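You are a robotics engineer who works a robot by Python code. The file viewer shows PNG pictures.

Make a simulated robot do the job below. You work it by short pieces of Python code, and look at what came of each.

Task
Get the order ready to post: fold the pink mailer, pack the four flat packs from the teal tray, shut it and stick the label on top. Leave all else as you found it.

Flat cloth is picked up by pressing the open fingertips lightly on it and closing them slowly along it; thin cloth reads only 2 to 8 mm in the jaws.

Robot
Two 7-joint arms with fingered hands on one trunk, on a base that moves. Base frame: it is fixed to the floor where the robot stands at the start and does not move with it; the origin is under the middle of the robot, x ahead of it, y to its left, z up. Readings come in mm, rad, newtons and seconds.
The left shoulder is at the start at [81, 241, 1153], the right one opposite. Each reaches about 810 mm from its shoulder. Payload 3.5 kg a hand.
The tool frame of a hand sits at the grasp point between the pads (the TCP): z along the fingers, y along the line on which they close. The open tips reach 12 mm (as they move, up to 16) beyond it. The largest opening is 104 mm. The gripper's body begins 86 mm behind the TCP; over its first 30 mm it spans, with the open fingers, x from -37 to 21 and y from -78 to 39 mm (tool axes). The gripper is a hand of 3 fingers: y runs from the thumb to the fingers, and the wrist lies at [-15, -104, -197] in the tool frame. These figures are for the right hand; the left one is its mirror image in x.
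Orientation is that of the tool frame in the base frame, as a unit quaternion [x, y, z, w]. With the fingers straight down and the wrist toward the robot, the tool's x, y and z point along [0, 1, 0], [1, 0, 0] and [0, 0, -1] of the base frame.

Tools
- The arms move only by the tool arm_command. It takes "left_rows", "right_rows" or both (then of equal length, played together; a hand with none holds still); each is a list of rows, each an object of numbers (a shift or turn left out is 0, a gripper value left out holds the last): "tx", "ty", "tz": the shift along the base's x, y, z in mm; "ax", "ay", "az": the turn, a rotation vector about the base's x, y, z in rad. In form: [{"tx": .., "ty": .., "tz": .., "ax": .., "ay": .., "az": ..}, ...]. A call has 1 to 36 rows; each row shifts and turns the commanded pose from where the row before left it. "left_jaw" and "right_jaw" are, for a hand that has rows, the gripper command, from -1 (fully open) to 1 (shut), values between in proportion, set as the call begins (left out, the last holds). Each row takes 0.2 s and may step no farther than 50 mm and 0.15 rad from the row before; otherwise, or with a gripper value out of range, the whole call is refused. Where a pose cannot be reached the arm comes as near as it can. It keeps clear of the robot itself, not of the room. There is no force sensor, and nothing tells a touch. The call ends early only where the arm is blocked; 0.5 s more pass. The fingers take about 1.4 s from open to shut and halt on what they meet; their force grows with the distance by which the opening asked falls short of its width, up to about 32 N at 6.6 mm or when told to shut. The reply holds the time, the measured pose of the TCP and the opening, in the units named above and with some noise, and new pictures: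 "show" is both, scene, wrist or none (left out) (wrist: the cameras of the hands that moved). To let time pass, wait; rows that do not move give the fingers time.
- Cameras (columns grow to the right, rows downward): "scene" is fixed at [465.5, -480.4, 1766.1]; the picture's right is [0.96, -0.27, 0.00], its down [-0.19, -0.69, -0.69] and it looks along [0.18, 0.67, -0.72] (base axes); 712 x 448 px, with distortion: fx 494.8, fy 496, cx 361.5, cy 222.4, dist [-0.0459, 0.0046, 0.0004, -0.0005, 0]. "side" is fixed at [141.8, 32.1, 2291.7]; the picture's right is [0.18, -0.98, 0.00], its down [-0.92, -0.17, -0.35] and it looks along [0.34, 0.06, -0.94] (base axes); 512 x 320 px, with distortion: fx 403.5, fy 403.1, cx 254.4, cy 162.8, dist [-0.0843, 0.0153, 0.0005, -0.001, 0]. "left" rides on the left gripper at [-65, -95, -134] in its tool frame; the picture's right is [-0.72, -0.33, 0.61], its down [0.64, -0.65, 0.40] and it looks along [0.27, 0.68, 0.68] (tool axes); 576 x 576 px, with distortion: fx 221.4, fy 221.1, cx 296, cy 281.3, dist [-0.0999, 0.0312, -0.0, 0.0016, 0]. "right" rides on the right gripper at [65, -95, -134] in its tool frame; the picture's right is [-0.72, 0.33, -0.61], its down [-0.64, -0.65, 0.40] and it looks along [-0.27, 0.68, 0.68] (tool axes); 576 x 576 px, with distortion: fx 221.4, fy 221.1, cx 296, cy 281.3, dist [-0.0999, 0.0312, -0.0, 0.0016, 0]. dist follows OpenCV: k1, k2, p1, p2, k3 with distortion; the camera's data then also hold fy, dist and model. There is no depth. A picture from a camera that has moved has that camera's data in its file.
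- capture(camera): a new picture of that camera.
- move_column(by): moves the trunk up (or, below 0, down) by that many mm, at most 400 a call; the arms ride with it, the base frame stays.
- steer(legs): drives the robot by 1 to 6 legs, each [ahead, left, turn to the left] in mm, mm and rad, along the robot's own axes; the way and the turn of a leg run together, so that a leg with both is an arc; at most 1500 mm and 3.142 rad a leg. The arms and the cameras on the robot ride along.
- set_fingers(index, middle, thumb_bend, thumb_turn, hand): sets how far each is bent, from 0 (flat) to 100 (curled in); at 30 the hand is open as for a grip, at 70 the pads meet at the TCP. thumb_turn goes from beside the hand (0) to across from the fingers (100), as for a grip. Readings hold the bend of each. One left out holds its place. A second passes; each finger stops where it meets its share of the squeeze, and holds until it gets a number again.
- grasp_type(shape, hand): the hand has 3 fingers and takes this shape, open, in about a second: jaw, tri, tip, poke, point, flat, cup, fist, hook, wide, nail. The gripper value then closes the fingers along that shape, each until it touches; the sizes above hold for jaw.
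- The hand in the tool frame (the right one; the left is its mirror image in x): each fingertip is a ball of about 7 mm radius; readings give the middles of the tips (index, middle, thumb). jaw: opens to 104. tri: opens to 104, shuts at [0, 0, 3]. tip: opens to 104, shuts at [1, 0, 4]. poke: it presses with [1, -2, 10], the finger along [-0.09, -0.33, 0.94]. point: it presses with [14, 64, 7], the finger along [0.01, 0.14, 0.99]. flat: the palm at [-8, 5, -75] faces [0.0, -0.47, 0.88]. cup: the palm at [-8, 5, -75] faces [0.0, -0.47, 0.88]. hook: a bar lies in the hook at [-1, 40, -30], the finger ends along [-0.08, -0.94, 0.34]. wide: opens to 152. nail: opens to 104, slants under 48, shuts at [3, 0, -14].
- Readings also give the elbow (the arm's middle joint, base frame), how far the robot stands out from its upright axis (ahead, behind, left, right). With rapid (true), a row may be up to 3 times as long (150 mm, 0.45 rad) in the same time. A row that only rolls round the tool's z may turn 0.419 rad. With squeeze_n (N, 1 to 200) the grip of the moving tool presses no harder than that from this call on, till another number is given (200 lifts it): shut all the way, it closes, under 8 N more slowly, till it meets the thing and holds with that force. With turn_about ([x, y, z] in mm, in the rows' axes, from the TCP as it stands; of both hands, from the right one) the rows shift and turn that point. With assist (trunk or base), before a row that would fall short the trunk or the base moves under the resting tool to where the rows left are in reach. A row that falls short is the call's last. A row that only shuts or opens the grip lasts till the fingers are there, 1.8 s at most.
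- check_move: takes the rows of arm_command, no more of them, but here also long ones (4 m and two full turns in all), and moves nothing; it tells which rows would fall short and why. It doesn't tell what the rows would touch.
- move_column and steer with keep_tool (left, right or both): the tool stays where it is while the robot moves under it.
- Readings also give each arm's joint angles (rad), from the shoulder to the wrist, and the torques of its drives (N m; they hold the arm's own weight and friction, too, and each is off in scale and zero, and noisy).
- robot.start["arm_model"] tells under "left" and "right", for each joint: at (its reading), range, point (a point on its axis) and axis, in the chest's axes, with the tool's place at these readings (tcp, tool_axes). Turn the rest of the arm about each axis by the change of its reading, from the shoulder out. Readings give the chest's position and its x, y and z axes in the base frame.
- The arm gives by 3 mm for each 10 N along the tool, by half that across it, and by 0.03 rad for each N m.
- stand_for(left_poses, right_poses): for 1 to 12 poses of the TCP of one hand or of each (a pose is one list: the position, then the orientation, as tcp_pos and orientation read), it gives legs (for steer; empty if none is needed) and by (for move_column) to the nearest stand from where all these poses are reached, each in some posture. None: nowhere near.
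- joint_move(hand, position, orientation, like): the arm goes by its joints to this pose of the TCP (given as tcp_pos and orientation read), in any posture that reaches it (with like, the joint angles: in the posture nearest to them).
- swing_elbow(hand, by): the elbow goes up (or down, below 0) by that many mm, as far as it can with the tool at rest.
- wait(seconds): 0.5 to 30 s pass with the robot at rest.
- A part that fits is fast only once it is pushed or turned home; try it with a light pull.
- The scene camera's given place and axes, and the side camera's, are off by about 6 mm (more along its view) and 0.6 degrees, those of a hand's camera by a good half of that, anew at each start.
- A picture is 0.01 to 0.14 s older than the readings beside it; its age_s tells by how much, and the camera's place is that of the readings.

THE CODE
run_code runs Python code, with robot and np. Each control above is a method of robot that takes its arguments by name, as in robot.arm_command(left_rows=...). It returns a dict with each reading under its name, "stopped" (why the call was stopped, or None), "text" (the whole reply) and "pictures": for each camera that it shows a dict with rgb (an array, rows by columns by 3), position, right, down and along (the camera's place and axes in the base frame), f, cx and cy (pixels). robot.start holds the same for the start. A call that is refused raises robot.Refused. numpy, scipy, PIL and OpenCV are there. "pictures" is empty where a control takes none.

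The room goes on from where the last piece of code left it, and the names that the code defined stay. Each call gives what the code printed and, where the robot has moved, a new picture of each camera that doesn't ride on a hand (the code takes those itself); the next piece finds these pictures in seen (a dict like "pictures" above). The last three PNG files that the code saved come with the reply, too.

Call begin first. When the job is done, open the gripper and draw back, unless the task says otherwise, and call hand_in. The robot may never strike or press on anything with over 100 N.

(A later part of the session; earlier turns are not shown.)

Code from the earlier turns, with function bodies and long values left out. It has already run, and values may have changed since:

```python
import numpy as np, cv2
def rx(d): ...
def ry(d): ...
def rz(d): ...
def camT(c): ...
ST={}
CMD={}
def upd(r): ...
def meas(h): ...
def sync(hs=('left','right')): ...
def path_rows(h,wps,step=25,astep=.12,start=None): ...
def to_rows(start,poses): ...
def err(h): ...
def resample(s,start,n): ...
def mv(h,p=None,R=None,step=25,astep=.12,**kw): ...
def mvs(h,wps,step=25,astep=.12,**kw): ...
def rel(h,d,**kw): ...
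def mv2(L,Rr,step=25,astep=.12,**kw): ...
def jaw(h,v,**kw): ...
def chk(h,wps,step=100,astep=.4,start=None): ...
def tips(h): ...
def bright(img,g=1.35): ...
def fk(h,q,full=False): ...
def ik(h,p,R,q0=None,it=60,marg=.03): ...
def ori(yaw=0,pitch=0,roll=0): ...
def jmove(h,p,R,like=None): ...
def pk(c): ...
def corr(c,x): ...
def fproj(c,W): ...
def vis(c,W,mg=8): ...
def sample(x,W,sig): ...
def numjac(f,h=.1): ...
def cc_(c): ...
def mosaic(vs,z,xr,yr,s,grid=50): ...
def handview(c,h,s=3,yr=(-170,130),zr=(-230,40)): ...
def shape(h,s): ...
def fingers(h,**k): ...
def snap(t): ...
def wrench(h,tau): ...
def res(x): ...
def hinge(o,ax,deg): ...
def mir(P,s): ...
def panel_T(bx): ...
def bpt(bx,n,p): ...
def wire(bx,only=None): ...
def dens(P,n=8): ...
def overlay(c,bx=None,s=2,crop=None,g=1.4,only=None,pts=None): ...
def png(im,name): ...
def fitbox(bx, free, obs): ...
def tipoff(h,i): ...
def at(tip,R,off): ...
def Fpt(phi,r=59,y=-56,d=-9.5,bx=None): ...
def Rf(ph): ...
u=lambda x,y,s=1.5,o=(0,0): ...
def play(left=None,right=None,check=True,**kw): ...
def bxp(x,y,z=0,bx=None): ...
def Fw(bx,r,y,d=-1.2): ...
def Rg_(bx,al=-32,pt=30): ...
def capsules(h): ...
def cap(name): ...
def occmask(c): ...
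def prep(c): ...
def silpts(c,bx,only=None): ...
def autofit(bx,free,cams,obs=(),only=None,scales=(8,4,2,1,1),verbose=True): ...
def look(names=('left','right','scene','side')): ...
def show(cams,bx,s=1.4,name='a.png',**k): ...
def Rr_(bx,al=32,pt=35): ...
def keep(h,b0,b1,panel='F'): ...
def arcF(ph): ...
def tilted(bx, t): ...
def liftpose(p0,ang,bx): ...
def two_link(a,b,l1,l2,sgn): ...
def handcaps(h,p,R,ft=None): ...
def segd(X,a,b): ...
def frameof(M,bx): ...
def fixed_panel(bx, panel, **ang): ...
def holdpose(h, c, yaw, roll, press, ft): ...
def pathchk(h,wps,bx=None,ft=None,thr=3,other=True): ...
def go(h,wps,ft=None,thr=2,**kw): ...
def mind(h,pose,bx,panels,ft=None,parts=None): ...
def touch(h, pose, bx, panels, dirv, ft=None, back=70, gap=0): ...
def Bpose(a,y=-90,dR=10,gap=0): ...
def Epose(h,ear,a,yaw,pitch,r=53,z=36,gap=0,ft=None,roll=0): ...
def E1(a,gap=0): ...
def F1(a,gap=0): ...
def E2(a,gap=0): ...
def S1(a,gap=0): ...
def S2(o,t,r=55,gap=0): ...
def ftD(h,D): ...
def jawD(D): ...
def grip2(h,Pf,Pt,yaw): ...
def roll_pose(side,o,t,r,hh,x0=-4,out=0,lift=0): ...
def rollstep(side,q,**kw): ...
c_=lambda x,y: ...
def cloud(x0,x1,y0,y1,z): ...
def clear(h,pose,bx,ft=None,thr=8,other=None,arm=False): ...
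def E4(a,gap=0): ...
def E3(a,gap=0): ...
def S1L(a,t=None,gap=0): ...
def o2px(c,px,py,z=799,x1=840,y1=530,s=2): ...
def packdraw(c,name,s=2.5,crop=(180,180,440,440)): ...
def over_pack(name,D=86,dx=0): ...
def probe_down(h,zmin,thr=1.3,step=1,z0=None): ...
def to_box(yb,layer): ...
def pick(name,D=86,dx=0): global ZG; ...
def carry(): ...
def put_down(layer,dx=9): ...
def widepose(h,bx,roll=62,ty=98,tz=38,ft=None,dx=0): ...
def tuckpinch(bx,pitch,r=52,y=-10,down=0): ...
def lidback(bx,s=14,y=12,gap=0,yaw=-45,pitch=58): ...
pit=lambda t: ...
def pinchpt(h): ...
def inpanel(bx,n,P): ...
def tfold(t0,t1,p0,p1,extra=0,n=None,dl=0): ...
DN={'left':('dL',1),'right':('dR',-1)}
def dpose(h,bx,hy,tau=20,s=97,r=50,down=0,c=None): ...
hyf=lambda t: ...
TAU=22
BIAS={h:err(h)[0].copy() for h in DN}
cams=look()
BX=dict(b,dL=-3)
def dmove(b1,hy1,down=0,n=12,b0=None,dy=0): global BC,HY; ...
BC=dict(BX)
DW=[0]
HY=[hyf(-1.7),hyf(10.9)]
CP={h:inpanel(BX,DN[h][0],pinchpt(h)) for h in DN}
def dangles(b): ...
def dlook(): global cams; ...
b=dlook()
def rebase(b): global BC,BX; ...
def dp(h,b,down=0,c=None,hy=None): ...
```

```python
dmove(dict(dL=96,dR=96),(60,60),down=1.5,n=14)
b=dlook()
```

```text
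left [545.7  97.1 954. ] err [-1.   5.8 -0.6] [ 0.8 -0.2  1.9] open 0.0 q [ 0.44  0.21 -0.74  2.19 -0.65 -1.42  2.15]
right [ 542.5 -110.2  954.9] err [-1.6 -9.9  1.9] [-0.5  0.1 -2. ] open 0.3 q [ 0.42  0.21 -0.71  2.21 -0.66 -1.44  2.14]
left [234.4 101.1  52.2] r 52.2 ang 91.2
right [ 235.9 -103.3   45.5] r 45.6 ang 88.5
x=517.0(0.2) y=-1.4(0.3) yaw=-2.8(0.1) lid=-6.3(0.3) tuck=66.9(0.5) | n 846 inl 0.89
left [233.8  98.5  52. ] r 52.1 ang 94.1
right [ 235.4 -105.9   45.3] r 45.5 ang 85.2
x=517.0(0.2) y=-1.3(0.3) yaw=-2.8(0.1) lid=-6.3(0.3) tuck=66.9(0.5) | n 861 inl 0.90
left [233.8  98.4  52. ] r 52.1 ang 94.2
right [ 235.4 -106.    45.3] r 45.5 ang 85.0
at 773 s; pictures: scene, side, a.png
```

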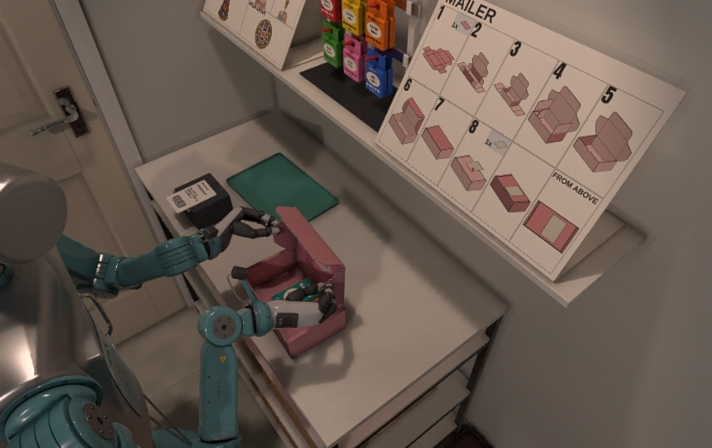

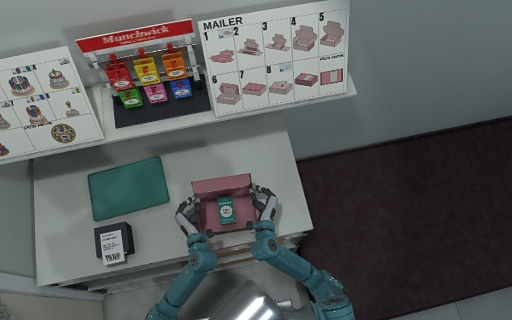

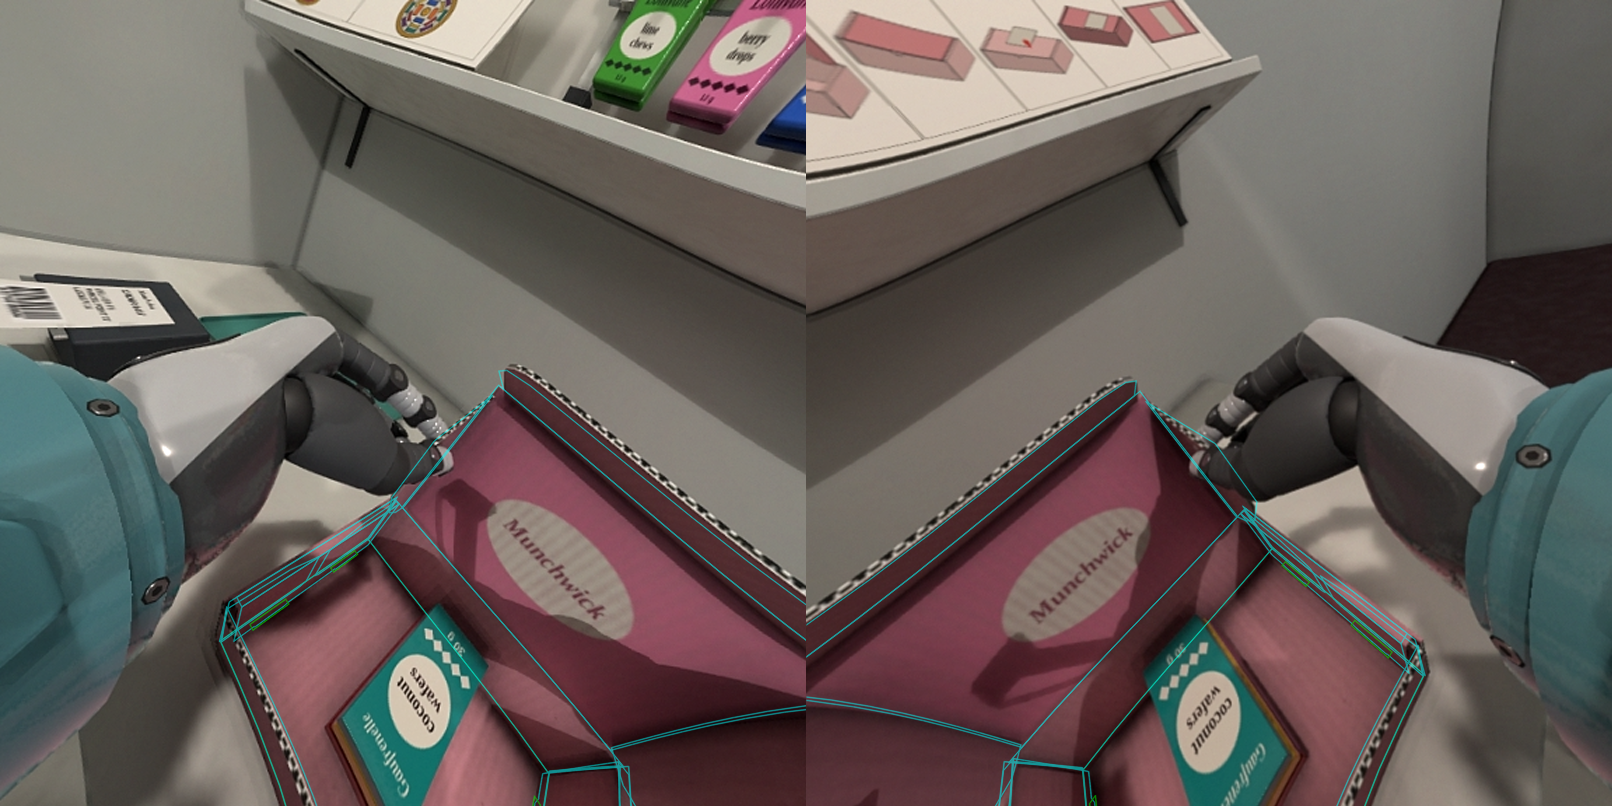

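```python
rebase(b)
play(left=[CMD['left']]*2,right=[CMD['right']]*2,squeeze_n=14)
b=dangles(BC); rebase(b)
dmove(dict(dL=97,dR=95),(63,63),down=1.5,n=6)
b=dlook()
def zoom(b=None,name='b.png',s=4.5,g=2.0):
    png(np.hstack([overlay(cams[0],b,s,(200,240,390,460),g=g),overlay(cams[1],b,s,(215,240,405,460),g=g)]),name)
zoom()
```

```text
{'left': array([233.8, 153.1,  -1.2]), 'right': array([ 235.4, -146.5,   -1. ])} {'left': array([-1. ,  5.9, -2.1]), 'right': array([ -1.6, -10. ,   0.4])}
left [545.8  94.  952.8] err [-1.   2.7 -1.8] [ 0.5 -0.1  1.6] open 0.0 q [ 0.45  0.21 -0.74  2.19 -0.64 -1.42  2.15]
right [ 543.9 -107.   955.3] err [-0.3 -6.8  2.3] [-0.3  0.1 -1.5] open 0.3 q [ 0.42  0.21 -0.71  2.21 -0.66 -1.44  2.15]
left [232.6  95.2  51.7] r 52.0 ang 97.7
right [ 235.9 -102.8   44.1] r 44.2 ang 89.0
{'left': array([232.6, 153. ,  -1.2]), 'right': array([ 235.9, -145.1,   -1. ])} {'left': array([-1. ,  2.8, -3.3]), 'right': array([-0.2, -6.9,  0.8])}
left [546.2  94.3 952.9] err [-0.5  2.5 -1.7] [ 0.5 -0.1  1. ] open 0.4 q [ 0.49  0.22 -0.79  2.16 -0.67 -1.49  2.21]
right [ 542.3 -102.2  953.8] err [-2.1 -6.7  0.8] [-0.1 -0.2 -1.4] open 0.3 q [ 0.47  0.21 -0.78  2.17 -0.7  -1.51  2.22]
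left [232.8  95.6  51.3] r 51.5 ang 97.3
right [234.2 -98.1  45.7] r 45.8 ang 94.9
x=517.7(0.2) y=2.4(0.3) yaw=-2.3(0.1) lid=-5.8(0.2) tuck=69.3(0.5) | n 896 inl 0.92
left [233.2  91.7  50.2] r 51.0 ang 101.8
right [ 234.5 -102.1   46.3] r 46.3 ang 89.9
x=517.7(0.2) y=2.5(0.3) yaw=-2.3(0.1) lid=-5.8(0.3) tuck=69.3(0.5) | n 880 inl 0.92
left [233.2  91.6  50.2] r 51.0 ang 102.0
right [ 234.5 -102.2   46.3] r 46.3 ang 89.8
at 776 s; pictures: scene, side, a.png, b.png
```

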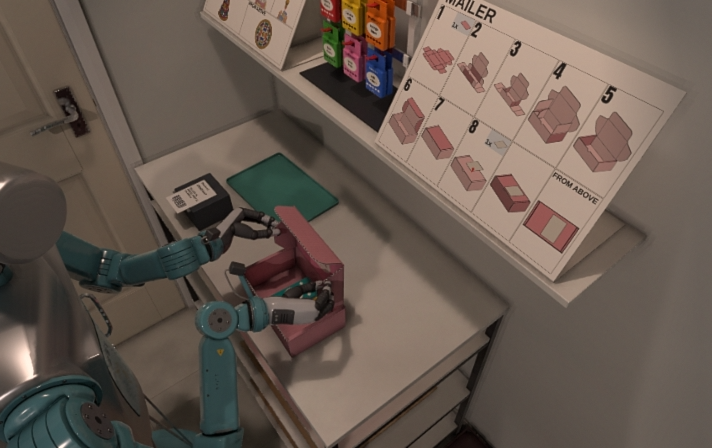

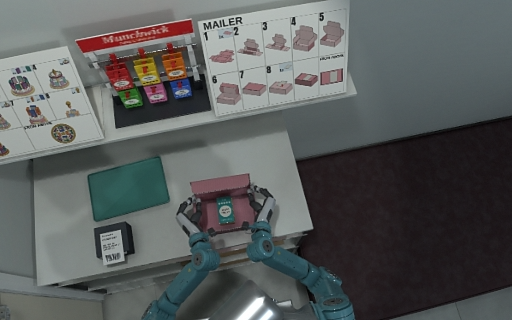

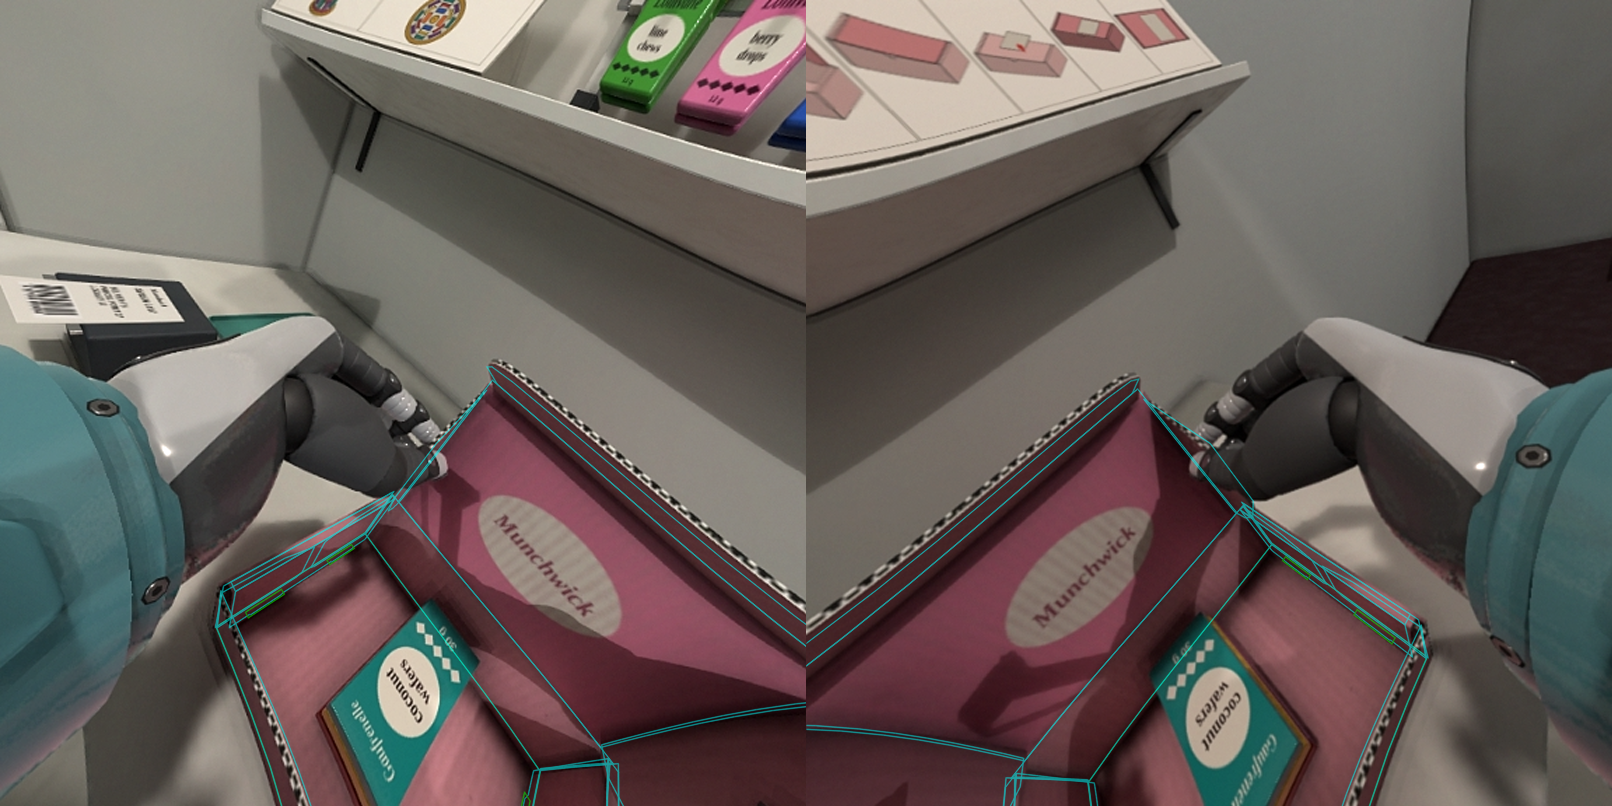

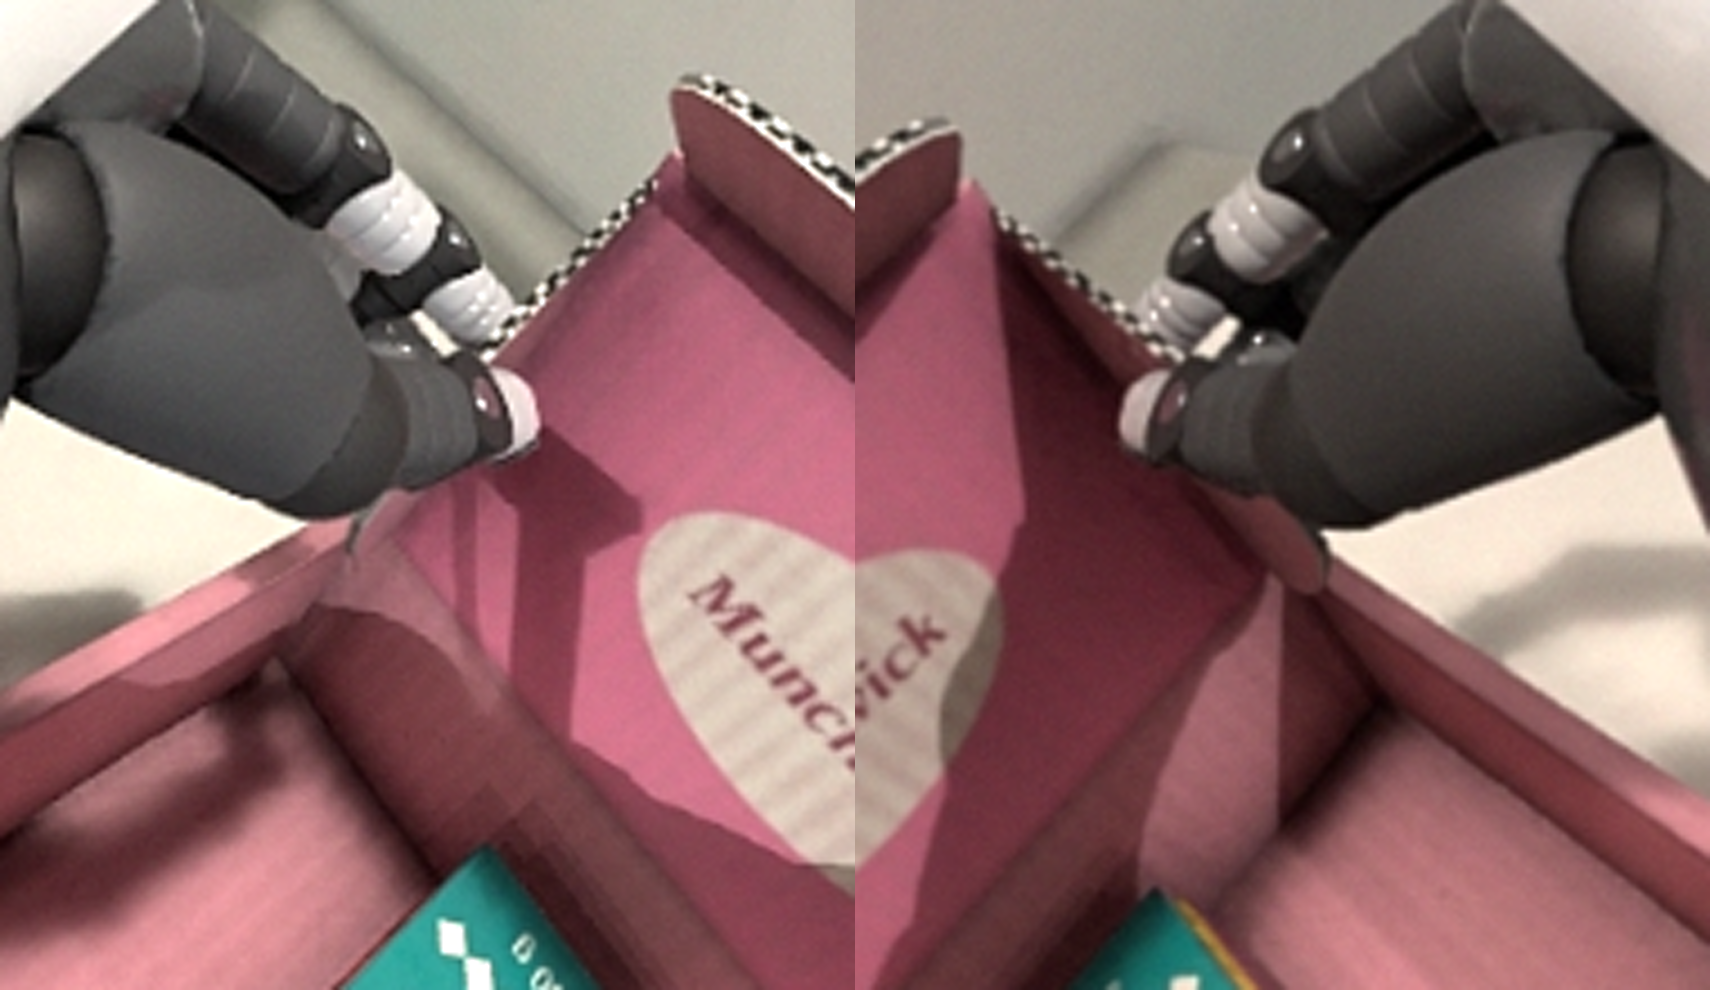

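```python
rebase(b)
dmove(dict(),(63,63),down=3.5,n=3)
dmove(dict(dL=98,dR=98),(60,70),down=3.5,n=8)
b=dlook(); zoom()
```

```text
{'left': array([233.2, 152. ,  -1.2]), 'right': array([ 234.5, -147.3,   -1.1])} {'left': array([-0.4,  2.5, -3.2]), 'right': array([-2. , -6.8, -0.7])}
left [545.8  94.4 952.7] err [-0.8  2.6  0.1] [ 0.3 -0.2  1.3] open 0.5 q [ 0.48  0.22 -0.79  2.16 -0.67 -1.48  2.22]
right [ 542.1 -102.2  953.6] err [-2.3 -6.7  2.6] [-0.  -0.2 -1.3] open 0.3 q [ 0.47  0.21 -0.78  2.17 -0.7  -1.5   2.22]
left [546.   96.3 952.3] err [-0.3  0.8 -0.3] [ 0.  -0.3  1.3] open 0.2 q [ 0.48  0.27 -0.77  2.19 -0.61 -1.43  2.21]
right [543.5 -96.6 953. ] err [-1.3 -8.1  2. ] [-0.1 -0.3 -1. ] open 0.3 q [ 0.53  0.14 -0.86  2.09 -0.81 -1.64  2.29]
left [232.6  93.4  50.4] r 51.0 ang 99.9
right [233.8 -97.   45.1] r 45.3 ang 96.4
x=519.6(0.3) y=2.7(0.3) yaw=-3.1(0.1) lid=-4.6(0.3) tuck=67.8(0.4) | n 897 inl 0.89
left [233.4  93.5  51.6] r 52.2 ang 99.6
right [234.7 -96.8  43.7] r 43.9 ang 96.8
x=519.6(0.3) y=2.7(0.3) yaw=-3.1(0.1) lid=-4.6(0.3) tuck=67.8(0.4) | n 896 inl 0.89
left [233.4  93.5  51.6] r 52.2 ang 99.6
right [234.7 -96.8  43.7] r 43.9 ang 96.8
at 778 s; pictures: scene, side, a.png, b.png
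```

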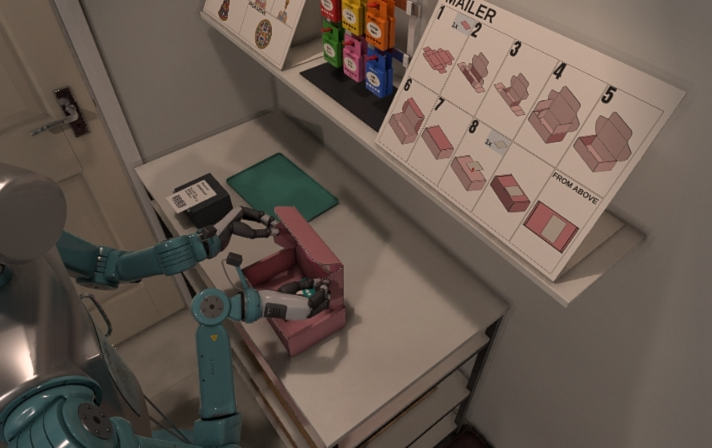

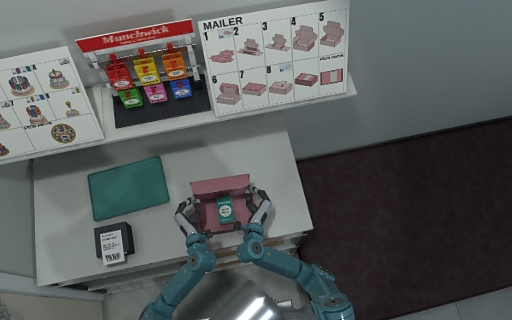

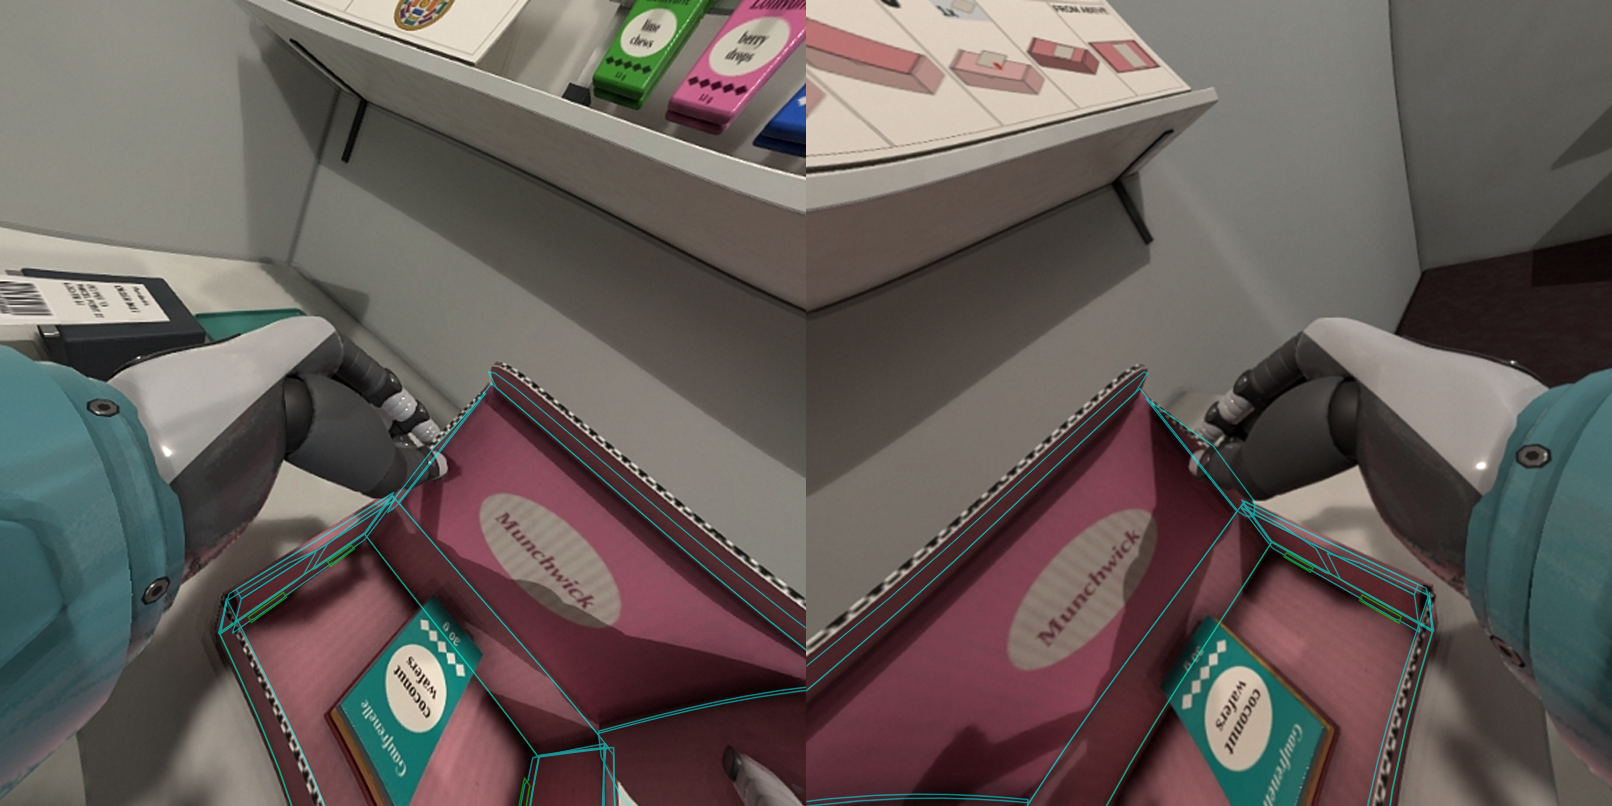

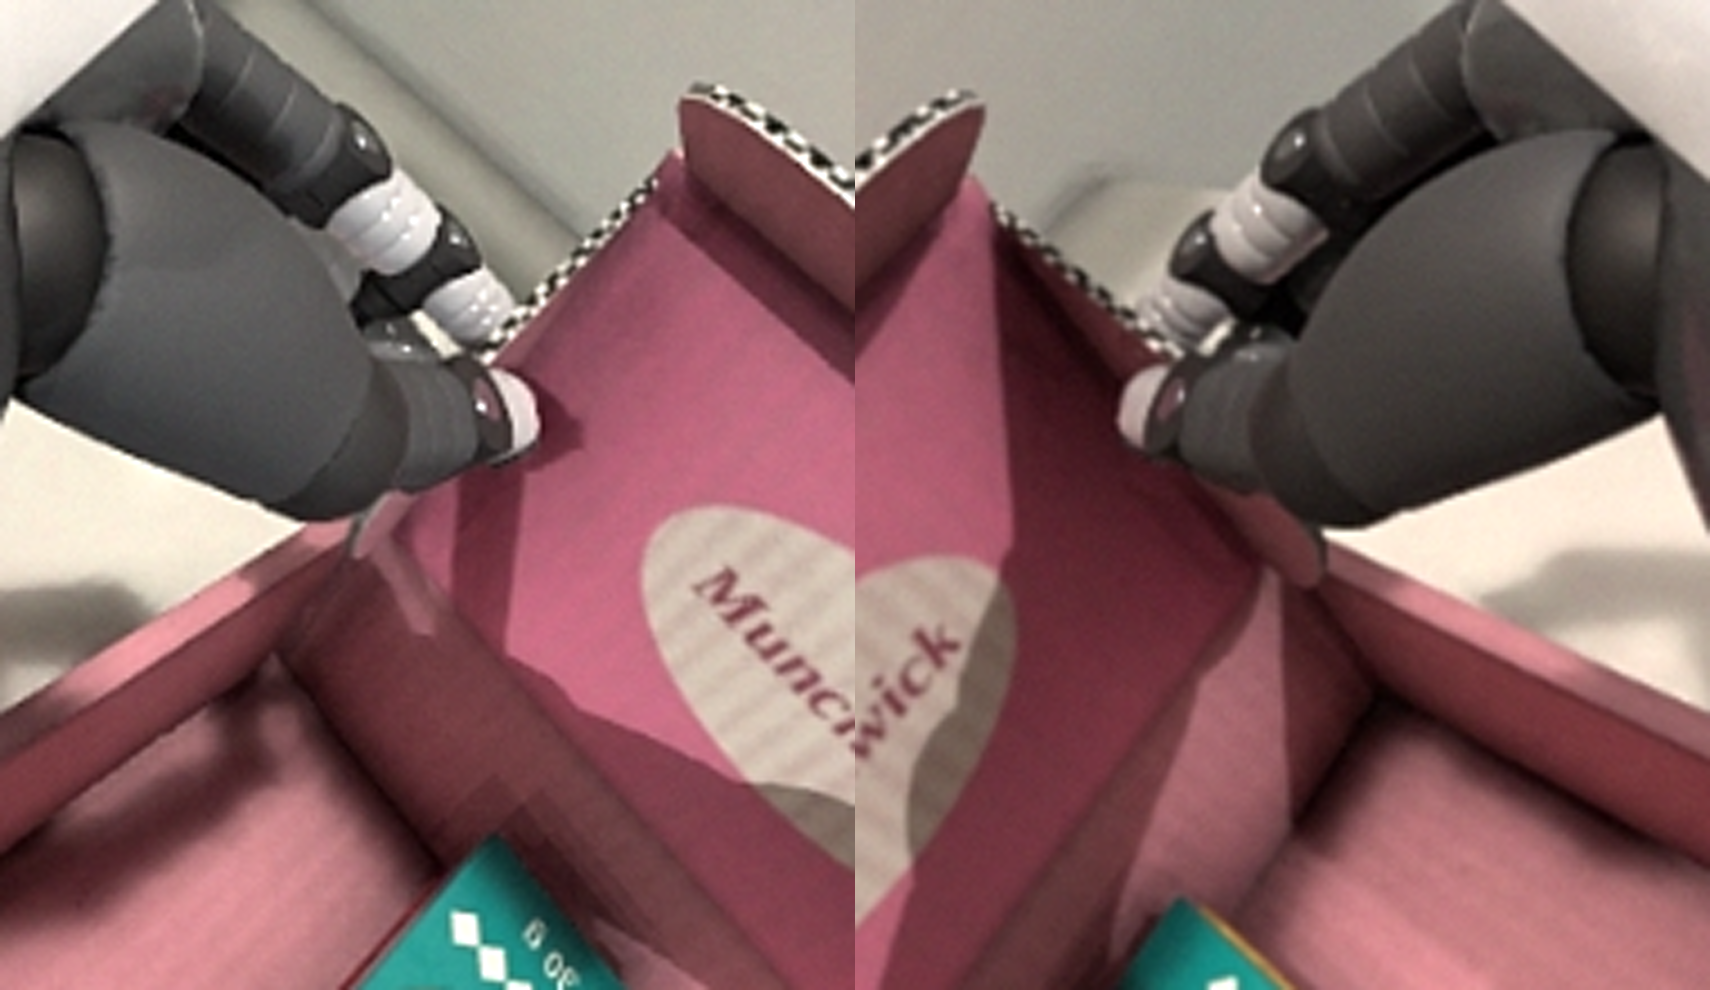

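```python
rebase(b)
dmove(dict(lid=22),(60,70),down=3.5,n=14)
b=dlook(); zoom()
```

```text
{'left': array([233.4, 153.2,  -1.2]), 'right': array([ 234.7, -144.9,   -1. ])} {'left': array([-0.3,  0.9, -3.8]), 'right': array([-1.3, -8.2, -1.4])}
left [507.8  99.4 925.7] err [0.1 1.9 3.4] [-0.1 -0.9  1. ] open 0.2 q [ 0.34  0.32 -0.83  2.25 -0.72 -1.4   2.29]
right [503.1 -92.3 928. ] err [-2.  -5.9  3.8] [-0.1 -1.  -1. ] open 0.3 q [ 0.41  0.19 -0.94  2.15 -0.92 -1.64  2.37]
left [236.8  94.5  49.9] r 50.3 ang 98.7
right [236.7 -94.6  43.7] r 44.2 ang 99.6
x=519.1(0.2) y=3.2(0.3) yaw=-2.6(0.2) lid=21.7(0.2) tuck=57.6(0.9) | n 1124 inl 0.94
left [236.   94.2  49.2] r 49.6 ang 99.2
right [236.6 -95.   44.5] r 44.9 ang 98.9
x=519.2(0.2) y=3.3(0.3) yaw=-2.6(0.2) lid=21.7(0.2) tuck=57.6(0.9) | n 1123 inl 0.94
left [236.   94.1  49.2] r 49.7 ang 99.3
right [236.6 -95.1  44.6] r 45.0 ang 98.8
at 782 s; pictures: scene, side, a.png, b.png
```

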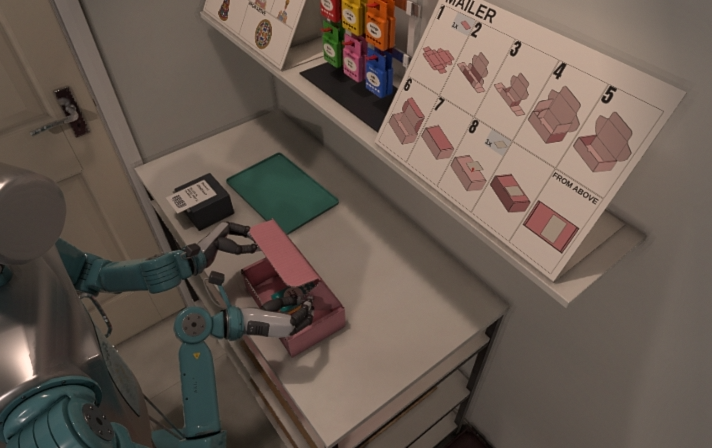

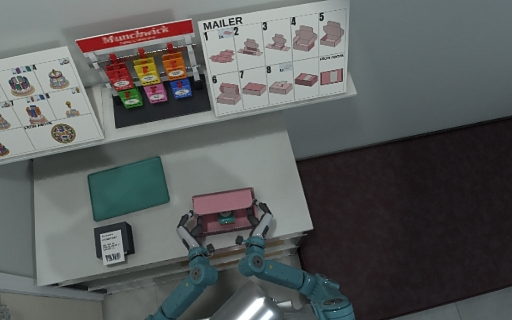

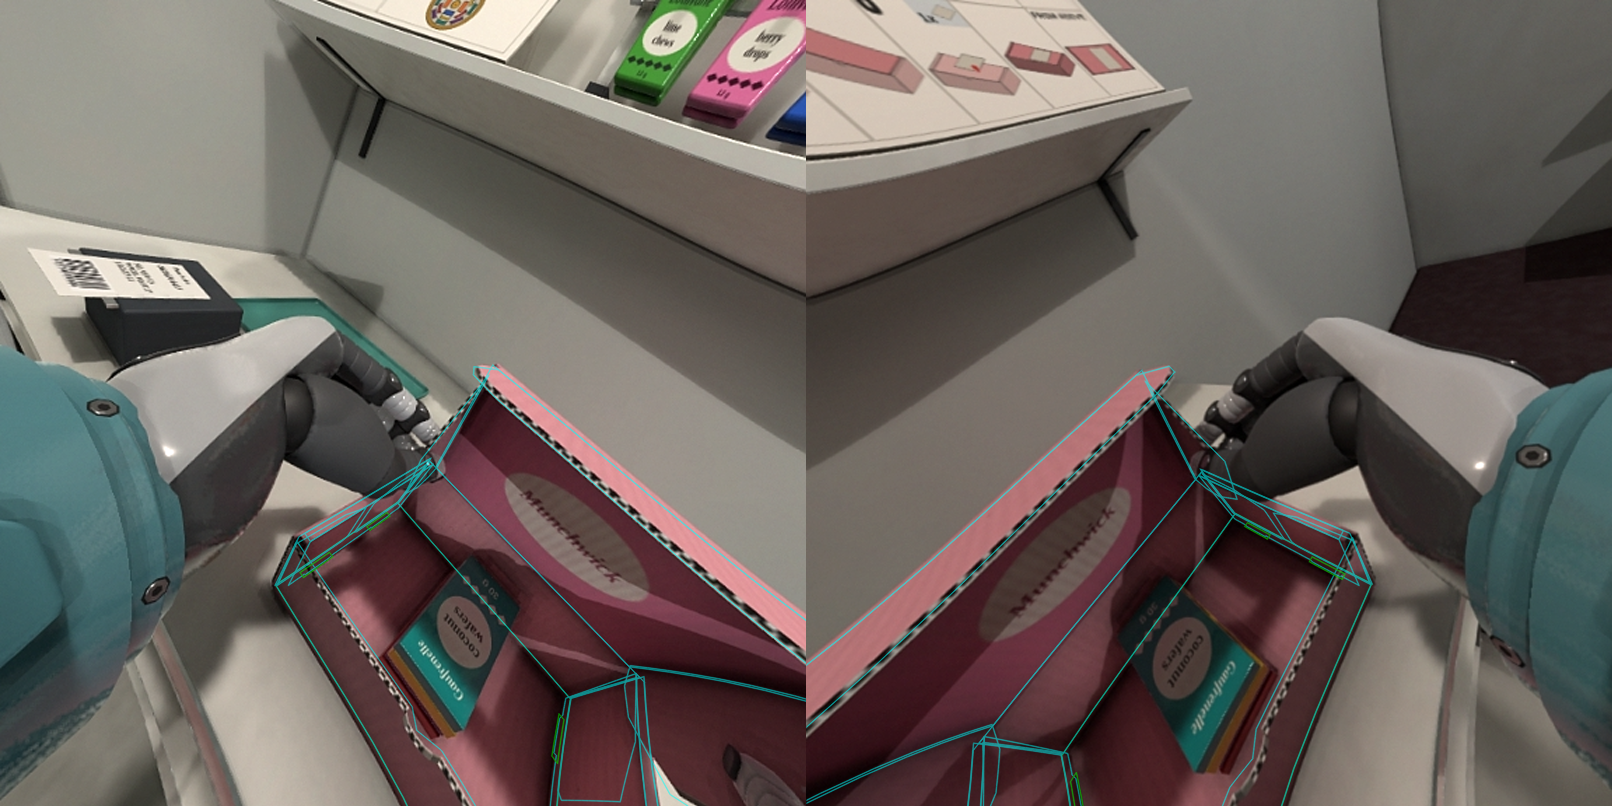

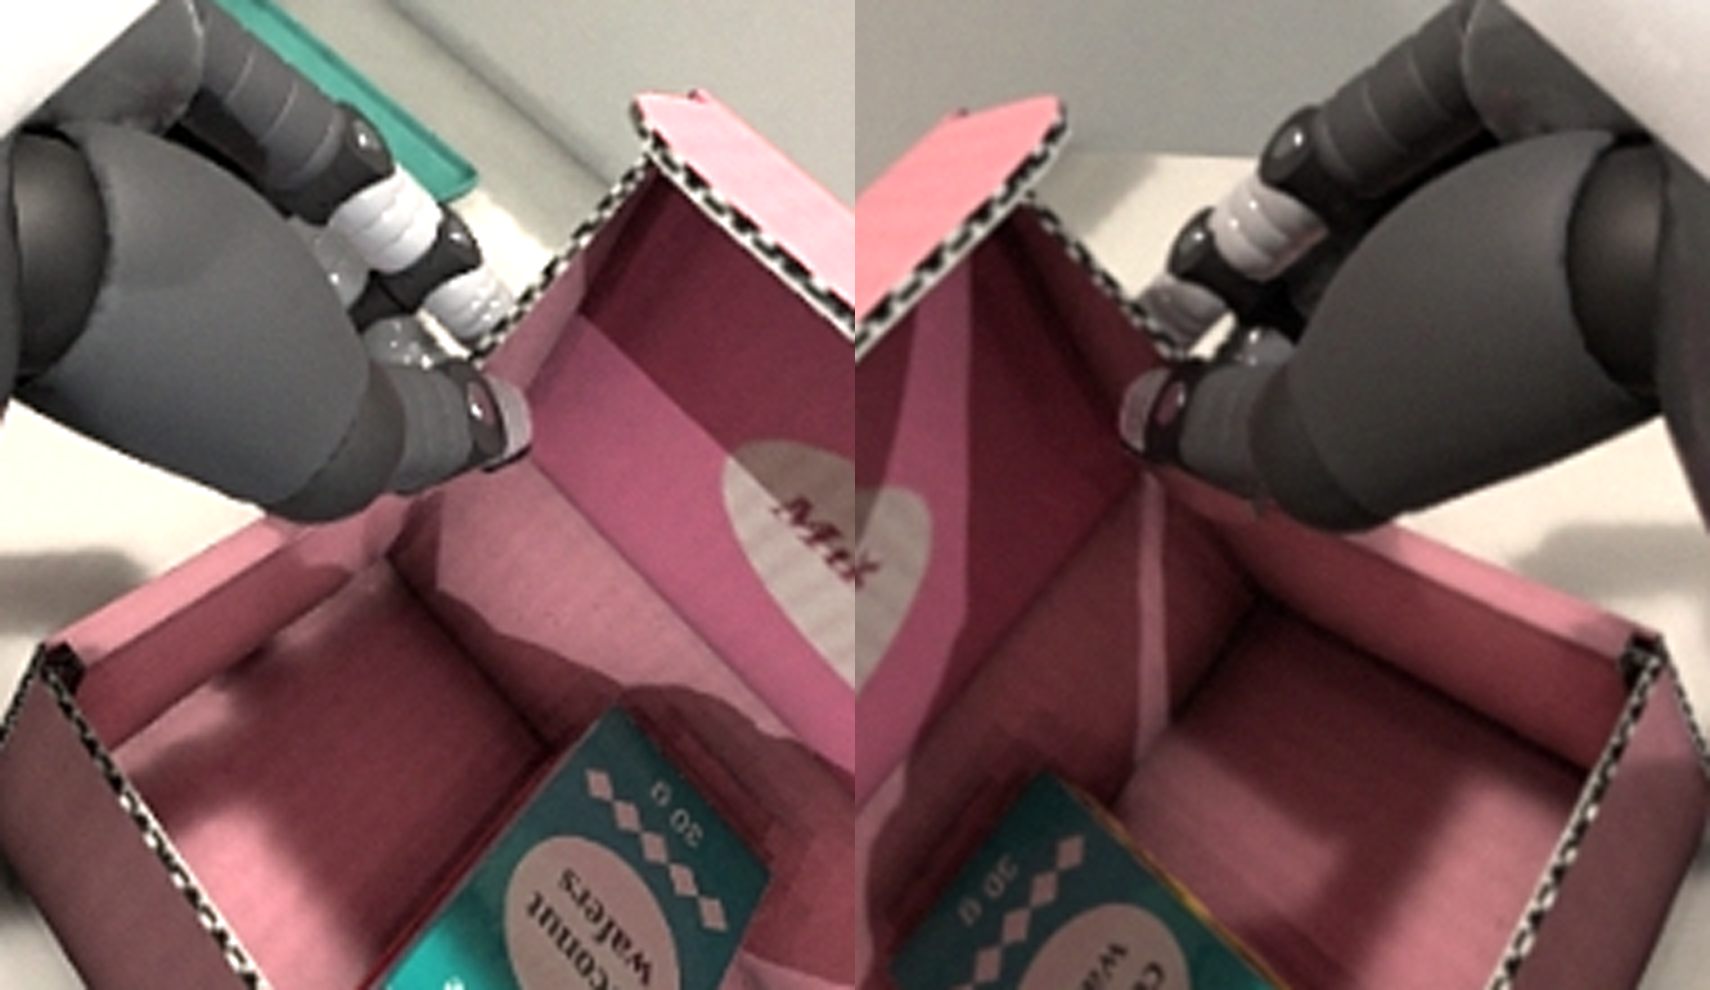

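```python
rebase(b)
for a in(40,48,52):
    bb=dict(BC,lid=a)
    for h in DN:
        p,R=dp(h,bb,0,CP[h],HY[list(DN).index(h)]); print(a,h,clear(h,(p+BIAS[h]+(0,0,DW[0]-2),R),bb,thr=6))
dmove(dict(lid=40),(60,70),down=3.0,n=12)
b=dlook(); zoom()
```

```text
{'left': array([236. , 150.7,  -1.1]), 'right': array([ 236.6, -145.9,   -1. ])} {'left': array([ 0.1,  1.9, -0.1]), 'right': array([-1.9, -6. ,  0.4])}
40 left idxT/dL:-4 thT/dL:-0 midT/dL:0 th1/dL:3 idx2/dL:4
40 right idxT/dR:-4 midT/dR:-1 thT/dR:1 th1/dR:3 idx2/dR:4
48 left idxT/dL:-4 thT/dL:-0 midT/dL:0 idx2/dL:4 th1/dL:4
48 right idxT/dR:-4 midT/dR:-1 thT/dR:1 th0/tuck:2 idx2/dR:4 th1/dR:4
52 left idxT/dL:-5 midT/sL:-0 thT/dL:-0 midT/iL:0 midT/dL:0 mid2/sL:1 mid2/oL:2 idx2/dL:4
52 right idxT/dR:-4 th0/tuck:-2 midT/dR:-1 thT/dR:1 th1/tuck:4 idx2/dR:4 th1/dR:4 midT/sR:5
left [488.8  98.  895.8] err [-1.  -0.3  2.3] [-0.1 -0.6  0.8] open 1.0 q [ 0.27  0.35 -0.87  2.23 -0.8  -1.35  2.38]
right [484.7 -90.  899.8] err [-1.5 -4.5  3.2] [-0.2 -0.8 -0.8] open 0.3 q [ 0.35  0.22 -0.99  2.13 -0.98 -1.62  2.45]
left [236.2  91.8  50.4] r 51.3 ang 101.6
right [236.3 -93.7  44.4] r 45.0 ang 100.6
x=519.0(0.2) y=3.2(0.3) yaw=-2.9(0.2) lid=37.7(0.1) tuck=58.5(1.0) | n 1067 inl 0.95
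left [234.3  91.8  54.5] r 55.2 ang 100.9
right [234.  -93.7  47.7] r 48.2 ang 100.0
x=519.0(0.2) y=3.3(0.3) yaw=-2.9(0.2) lid=37.7(0.1) tuck=58.5(1.0) | n 1062 inl 0.96
left [234.3  91.7  54.5] r 55.3 ang 101.0
right [234.  -93.8  47.6] r 48.2 ang 99.8
at 784 s; pictures: scene, side, a.png, b.png
```

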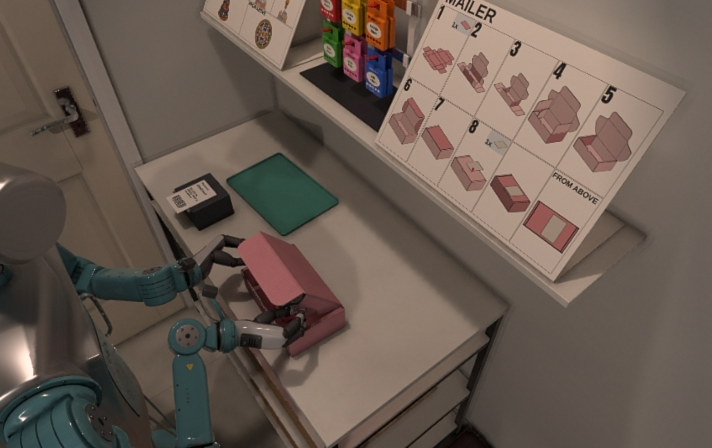

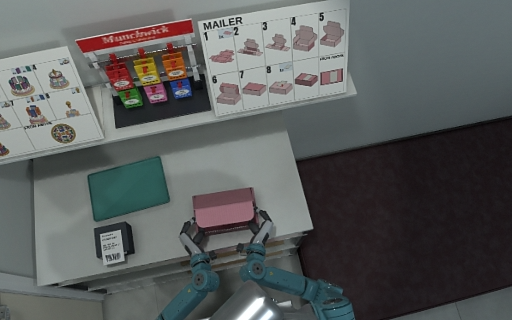

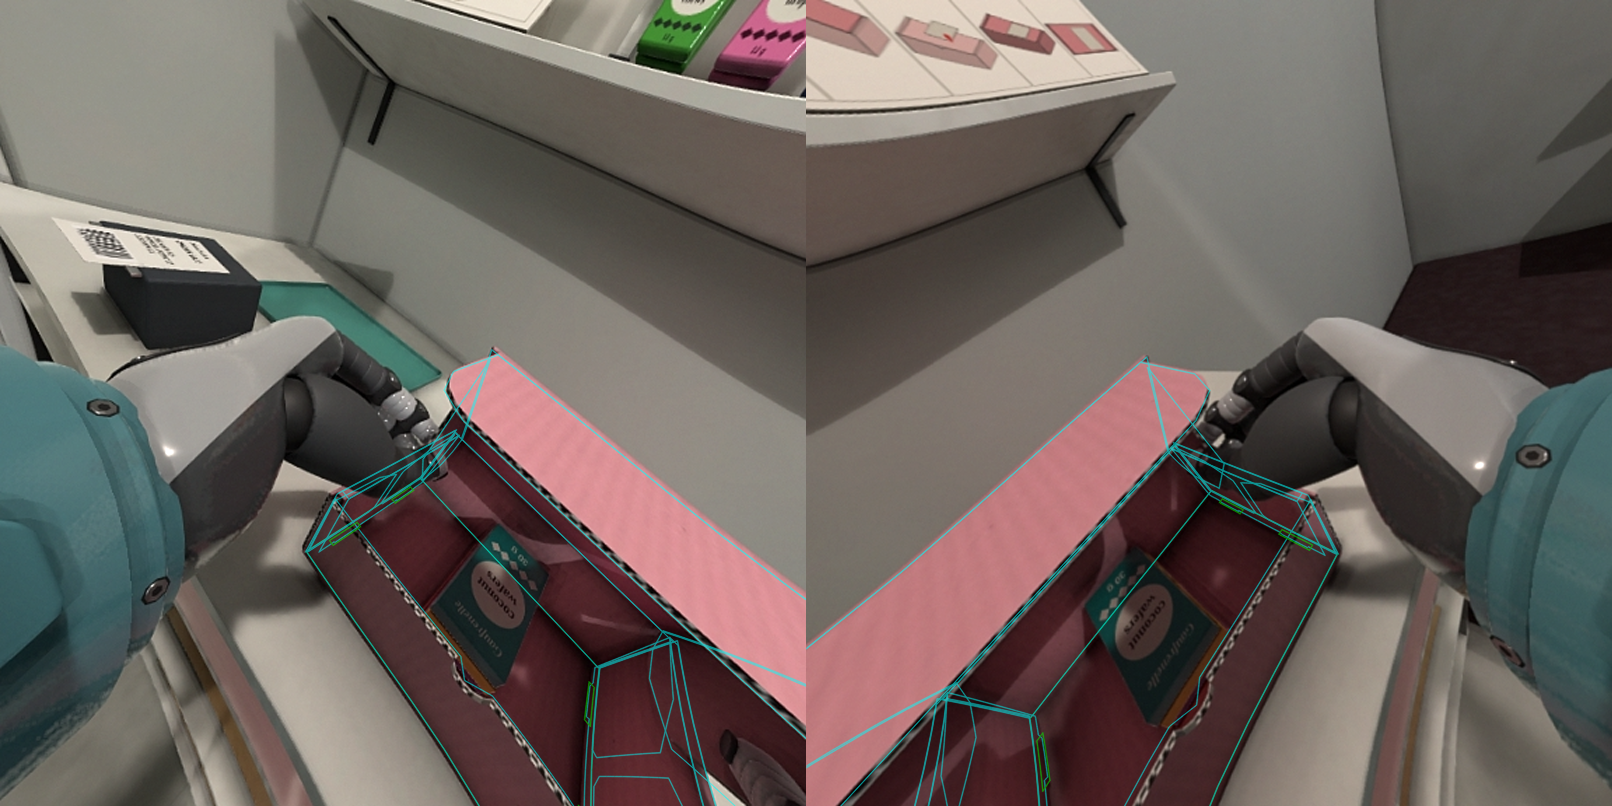

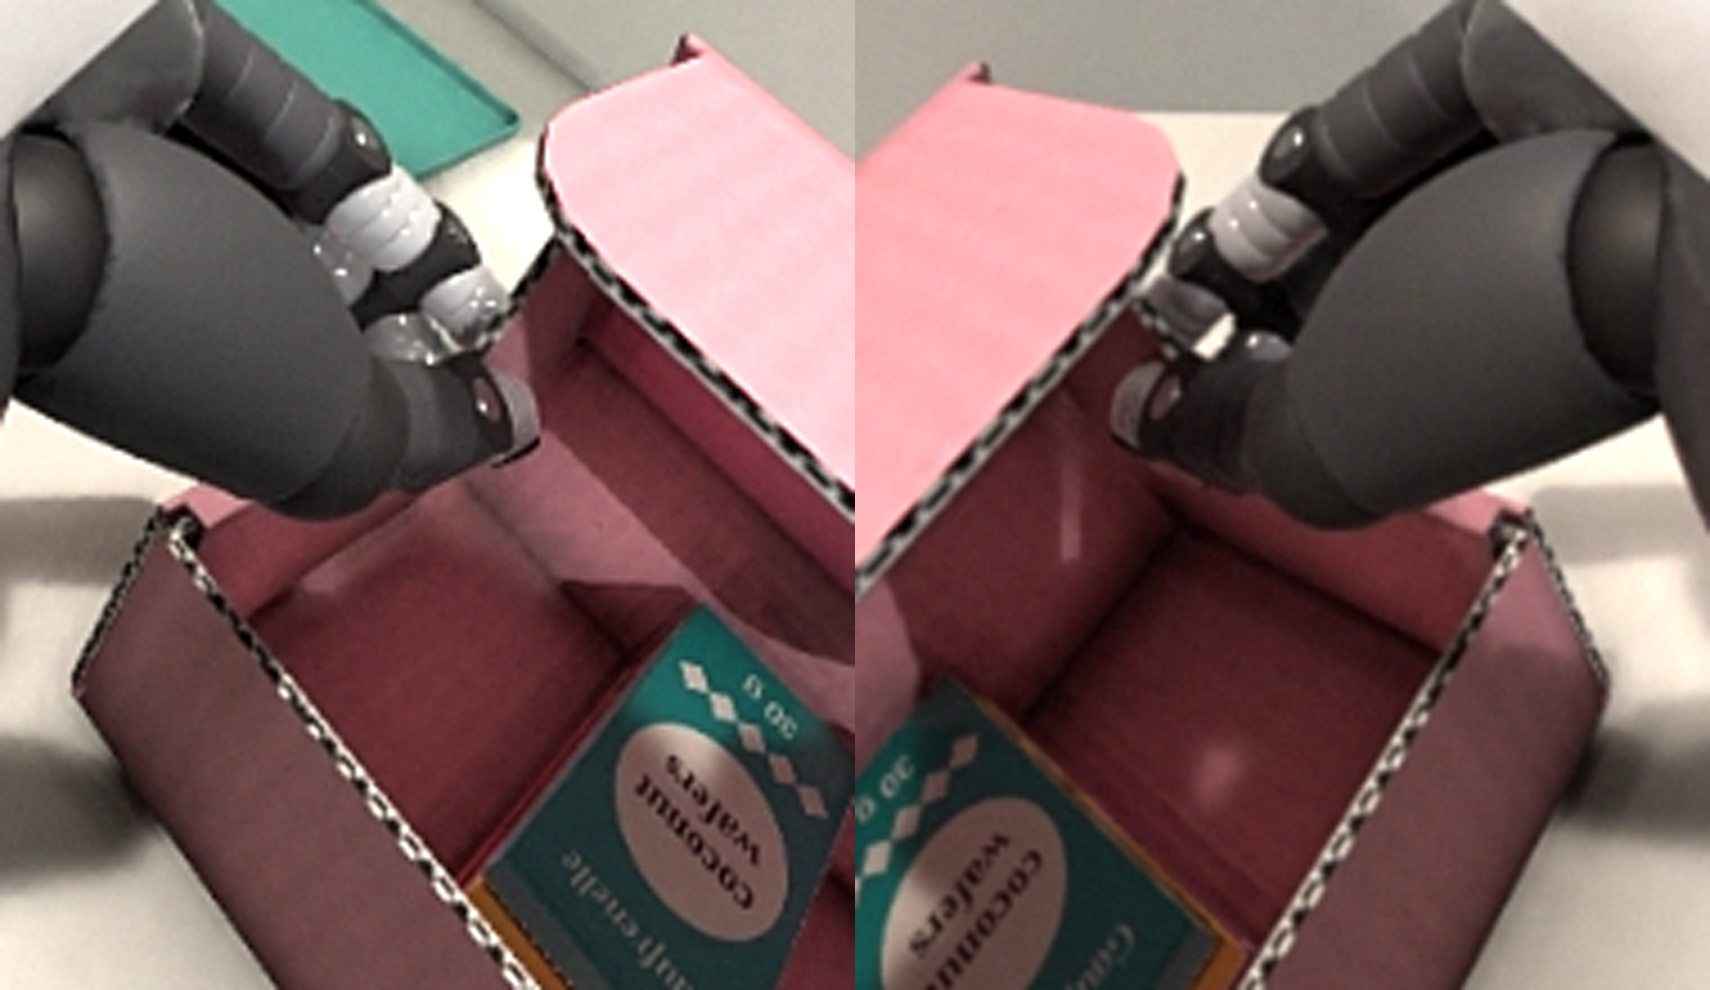

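```python
rebase(b)
dmove(dict(lid=47,dL=99,dR=98),(60,68),down=2.5,n=8)
b=dlook(); zoom()
png(overlay(cams[2],None,6,(200,215,380,375),g=1.7),'c.png')
```

```text
{'left': array([234.3, 156.2,  -1.3]), 'right': array([ 234. , -149.2,   -1.1])} {'left': array([-1. , -0.3, -0.7]), 'right': array([-1.5, -4.6,  0.3])}
left [483.8  99.6 878.7] err [-0.8 -0.9  1.7] [-0.1 -0.6  0.5] open 1.2 q [ 0.23  0.37 -0.87  2.2  -0.83 -1.31  2.42]
right [478.8 -91.1 885.3] err [-1.3 -4.3  4.4] [-0.1 -0.4 -1.1] open 0.3 q [ 0.32  0.25 -1.    2.12 -0.97 -1.58  2.49]
left [234.1  93.   54.6] r 55.2 ang 99.6
right [234.9 -95.1  46.5] r 46.8 ang 98.5
x=519.2(0.3) y=3.2(0.3) yaw=-2.6(0.2) lid=46.1(0.1) tuck=61.8(1.5) | n 1029 inl 0.92
left [233.   93.3  55.9] r 56.4 ang 99.1
right [234.7 -94.9  48.4] r 48.8 ang 98.5
x=519.2(0.3) y=3.2(0.3) yaw=-2.5(0.2) lid=46.1(0.1) tuck=61.8(1.5) | n 1030 inl 0.93
left [232.9  93.4  55.8] r 56.3 ang 99.1
right [234.8 -94.8  48.5] r 48.9 ang 98.6
at 786 s; pictures: scene, side, a.png, b.png, c.png
```

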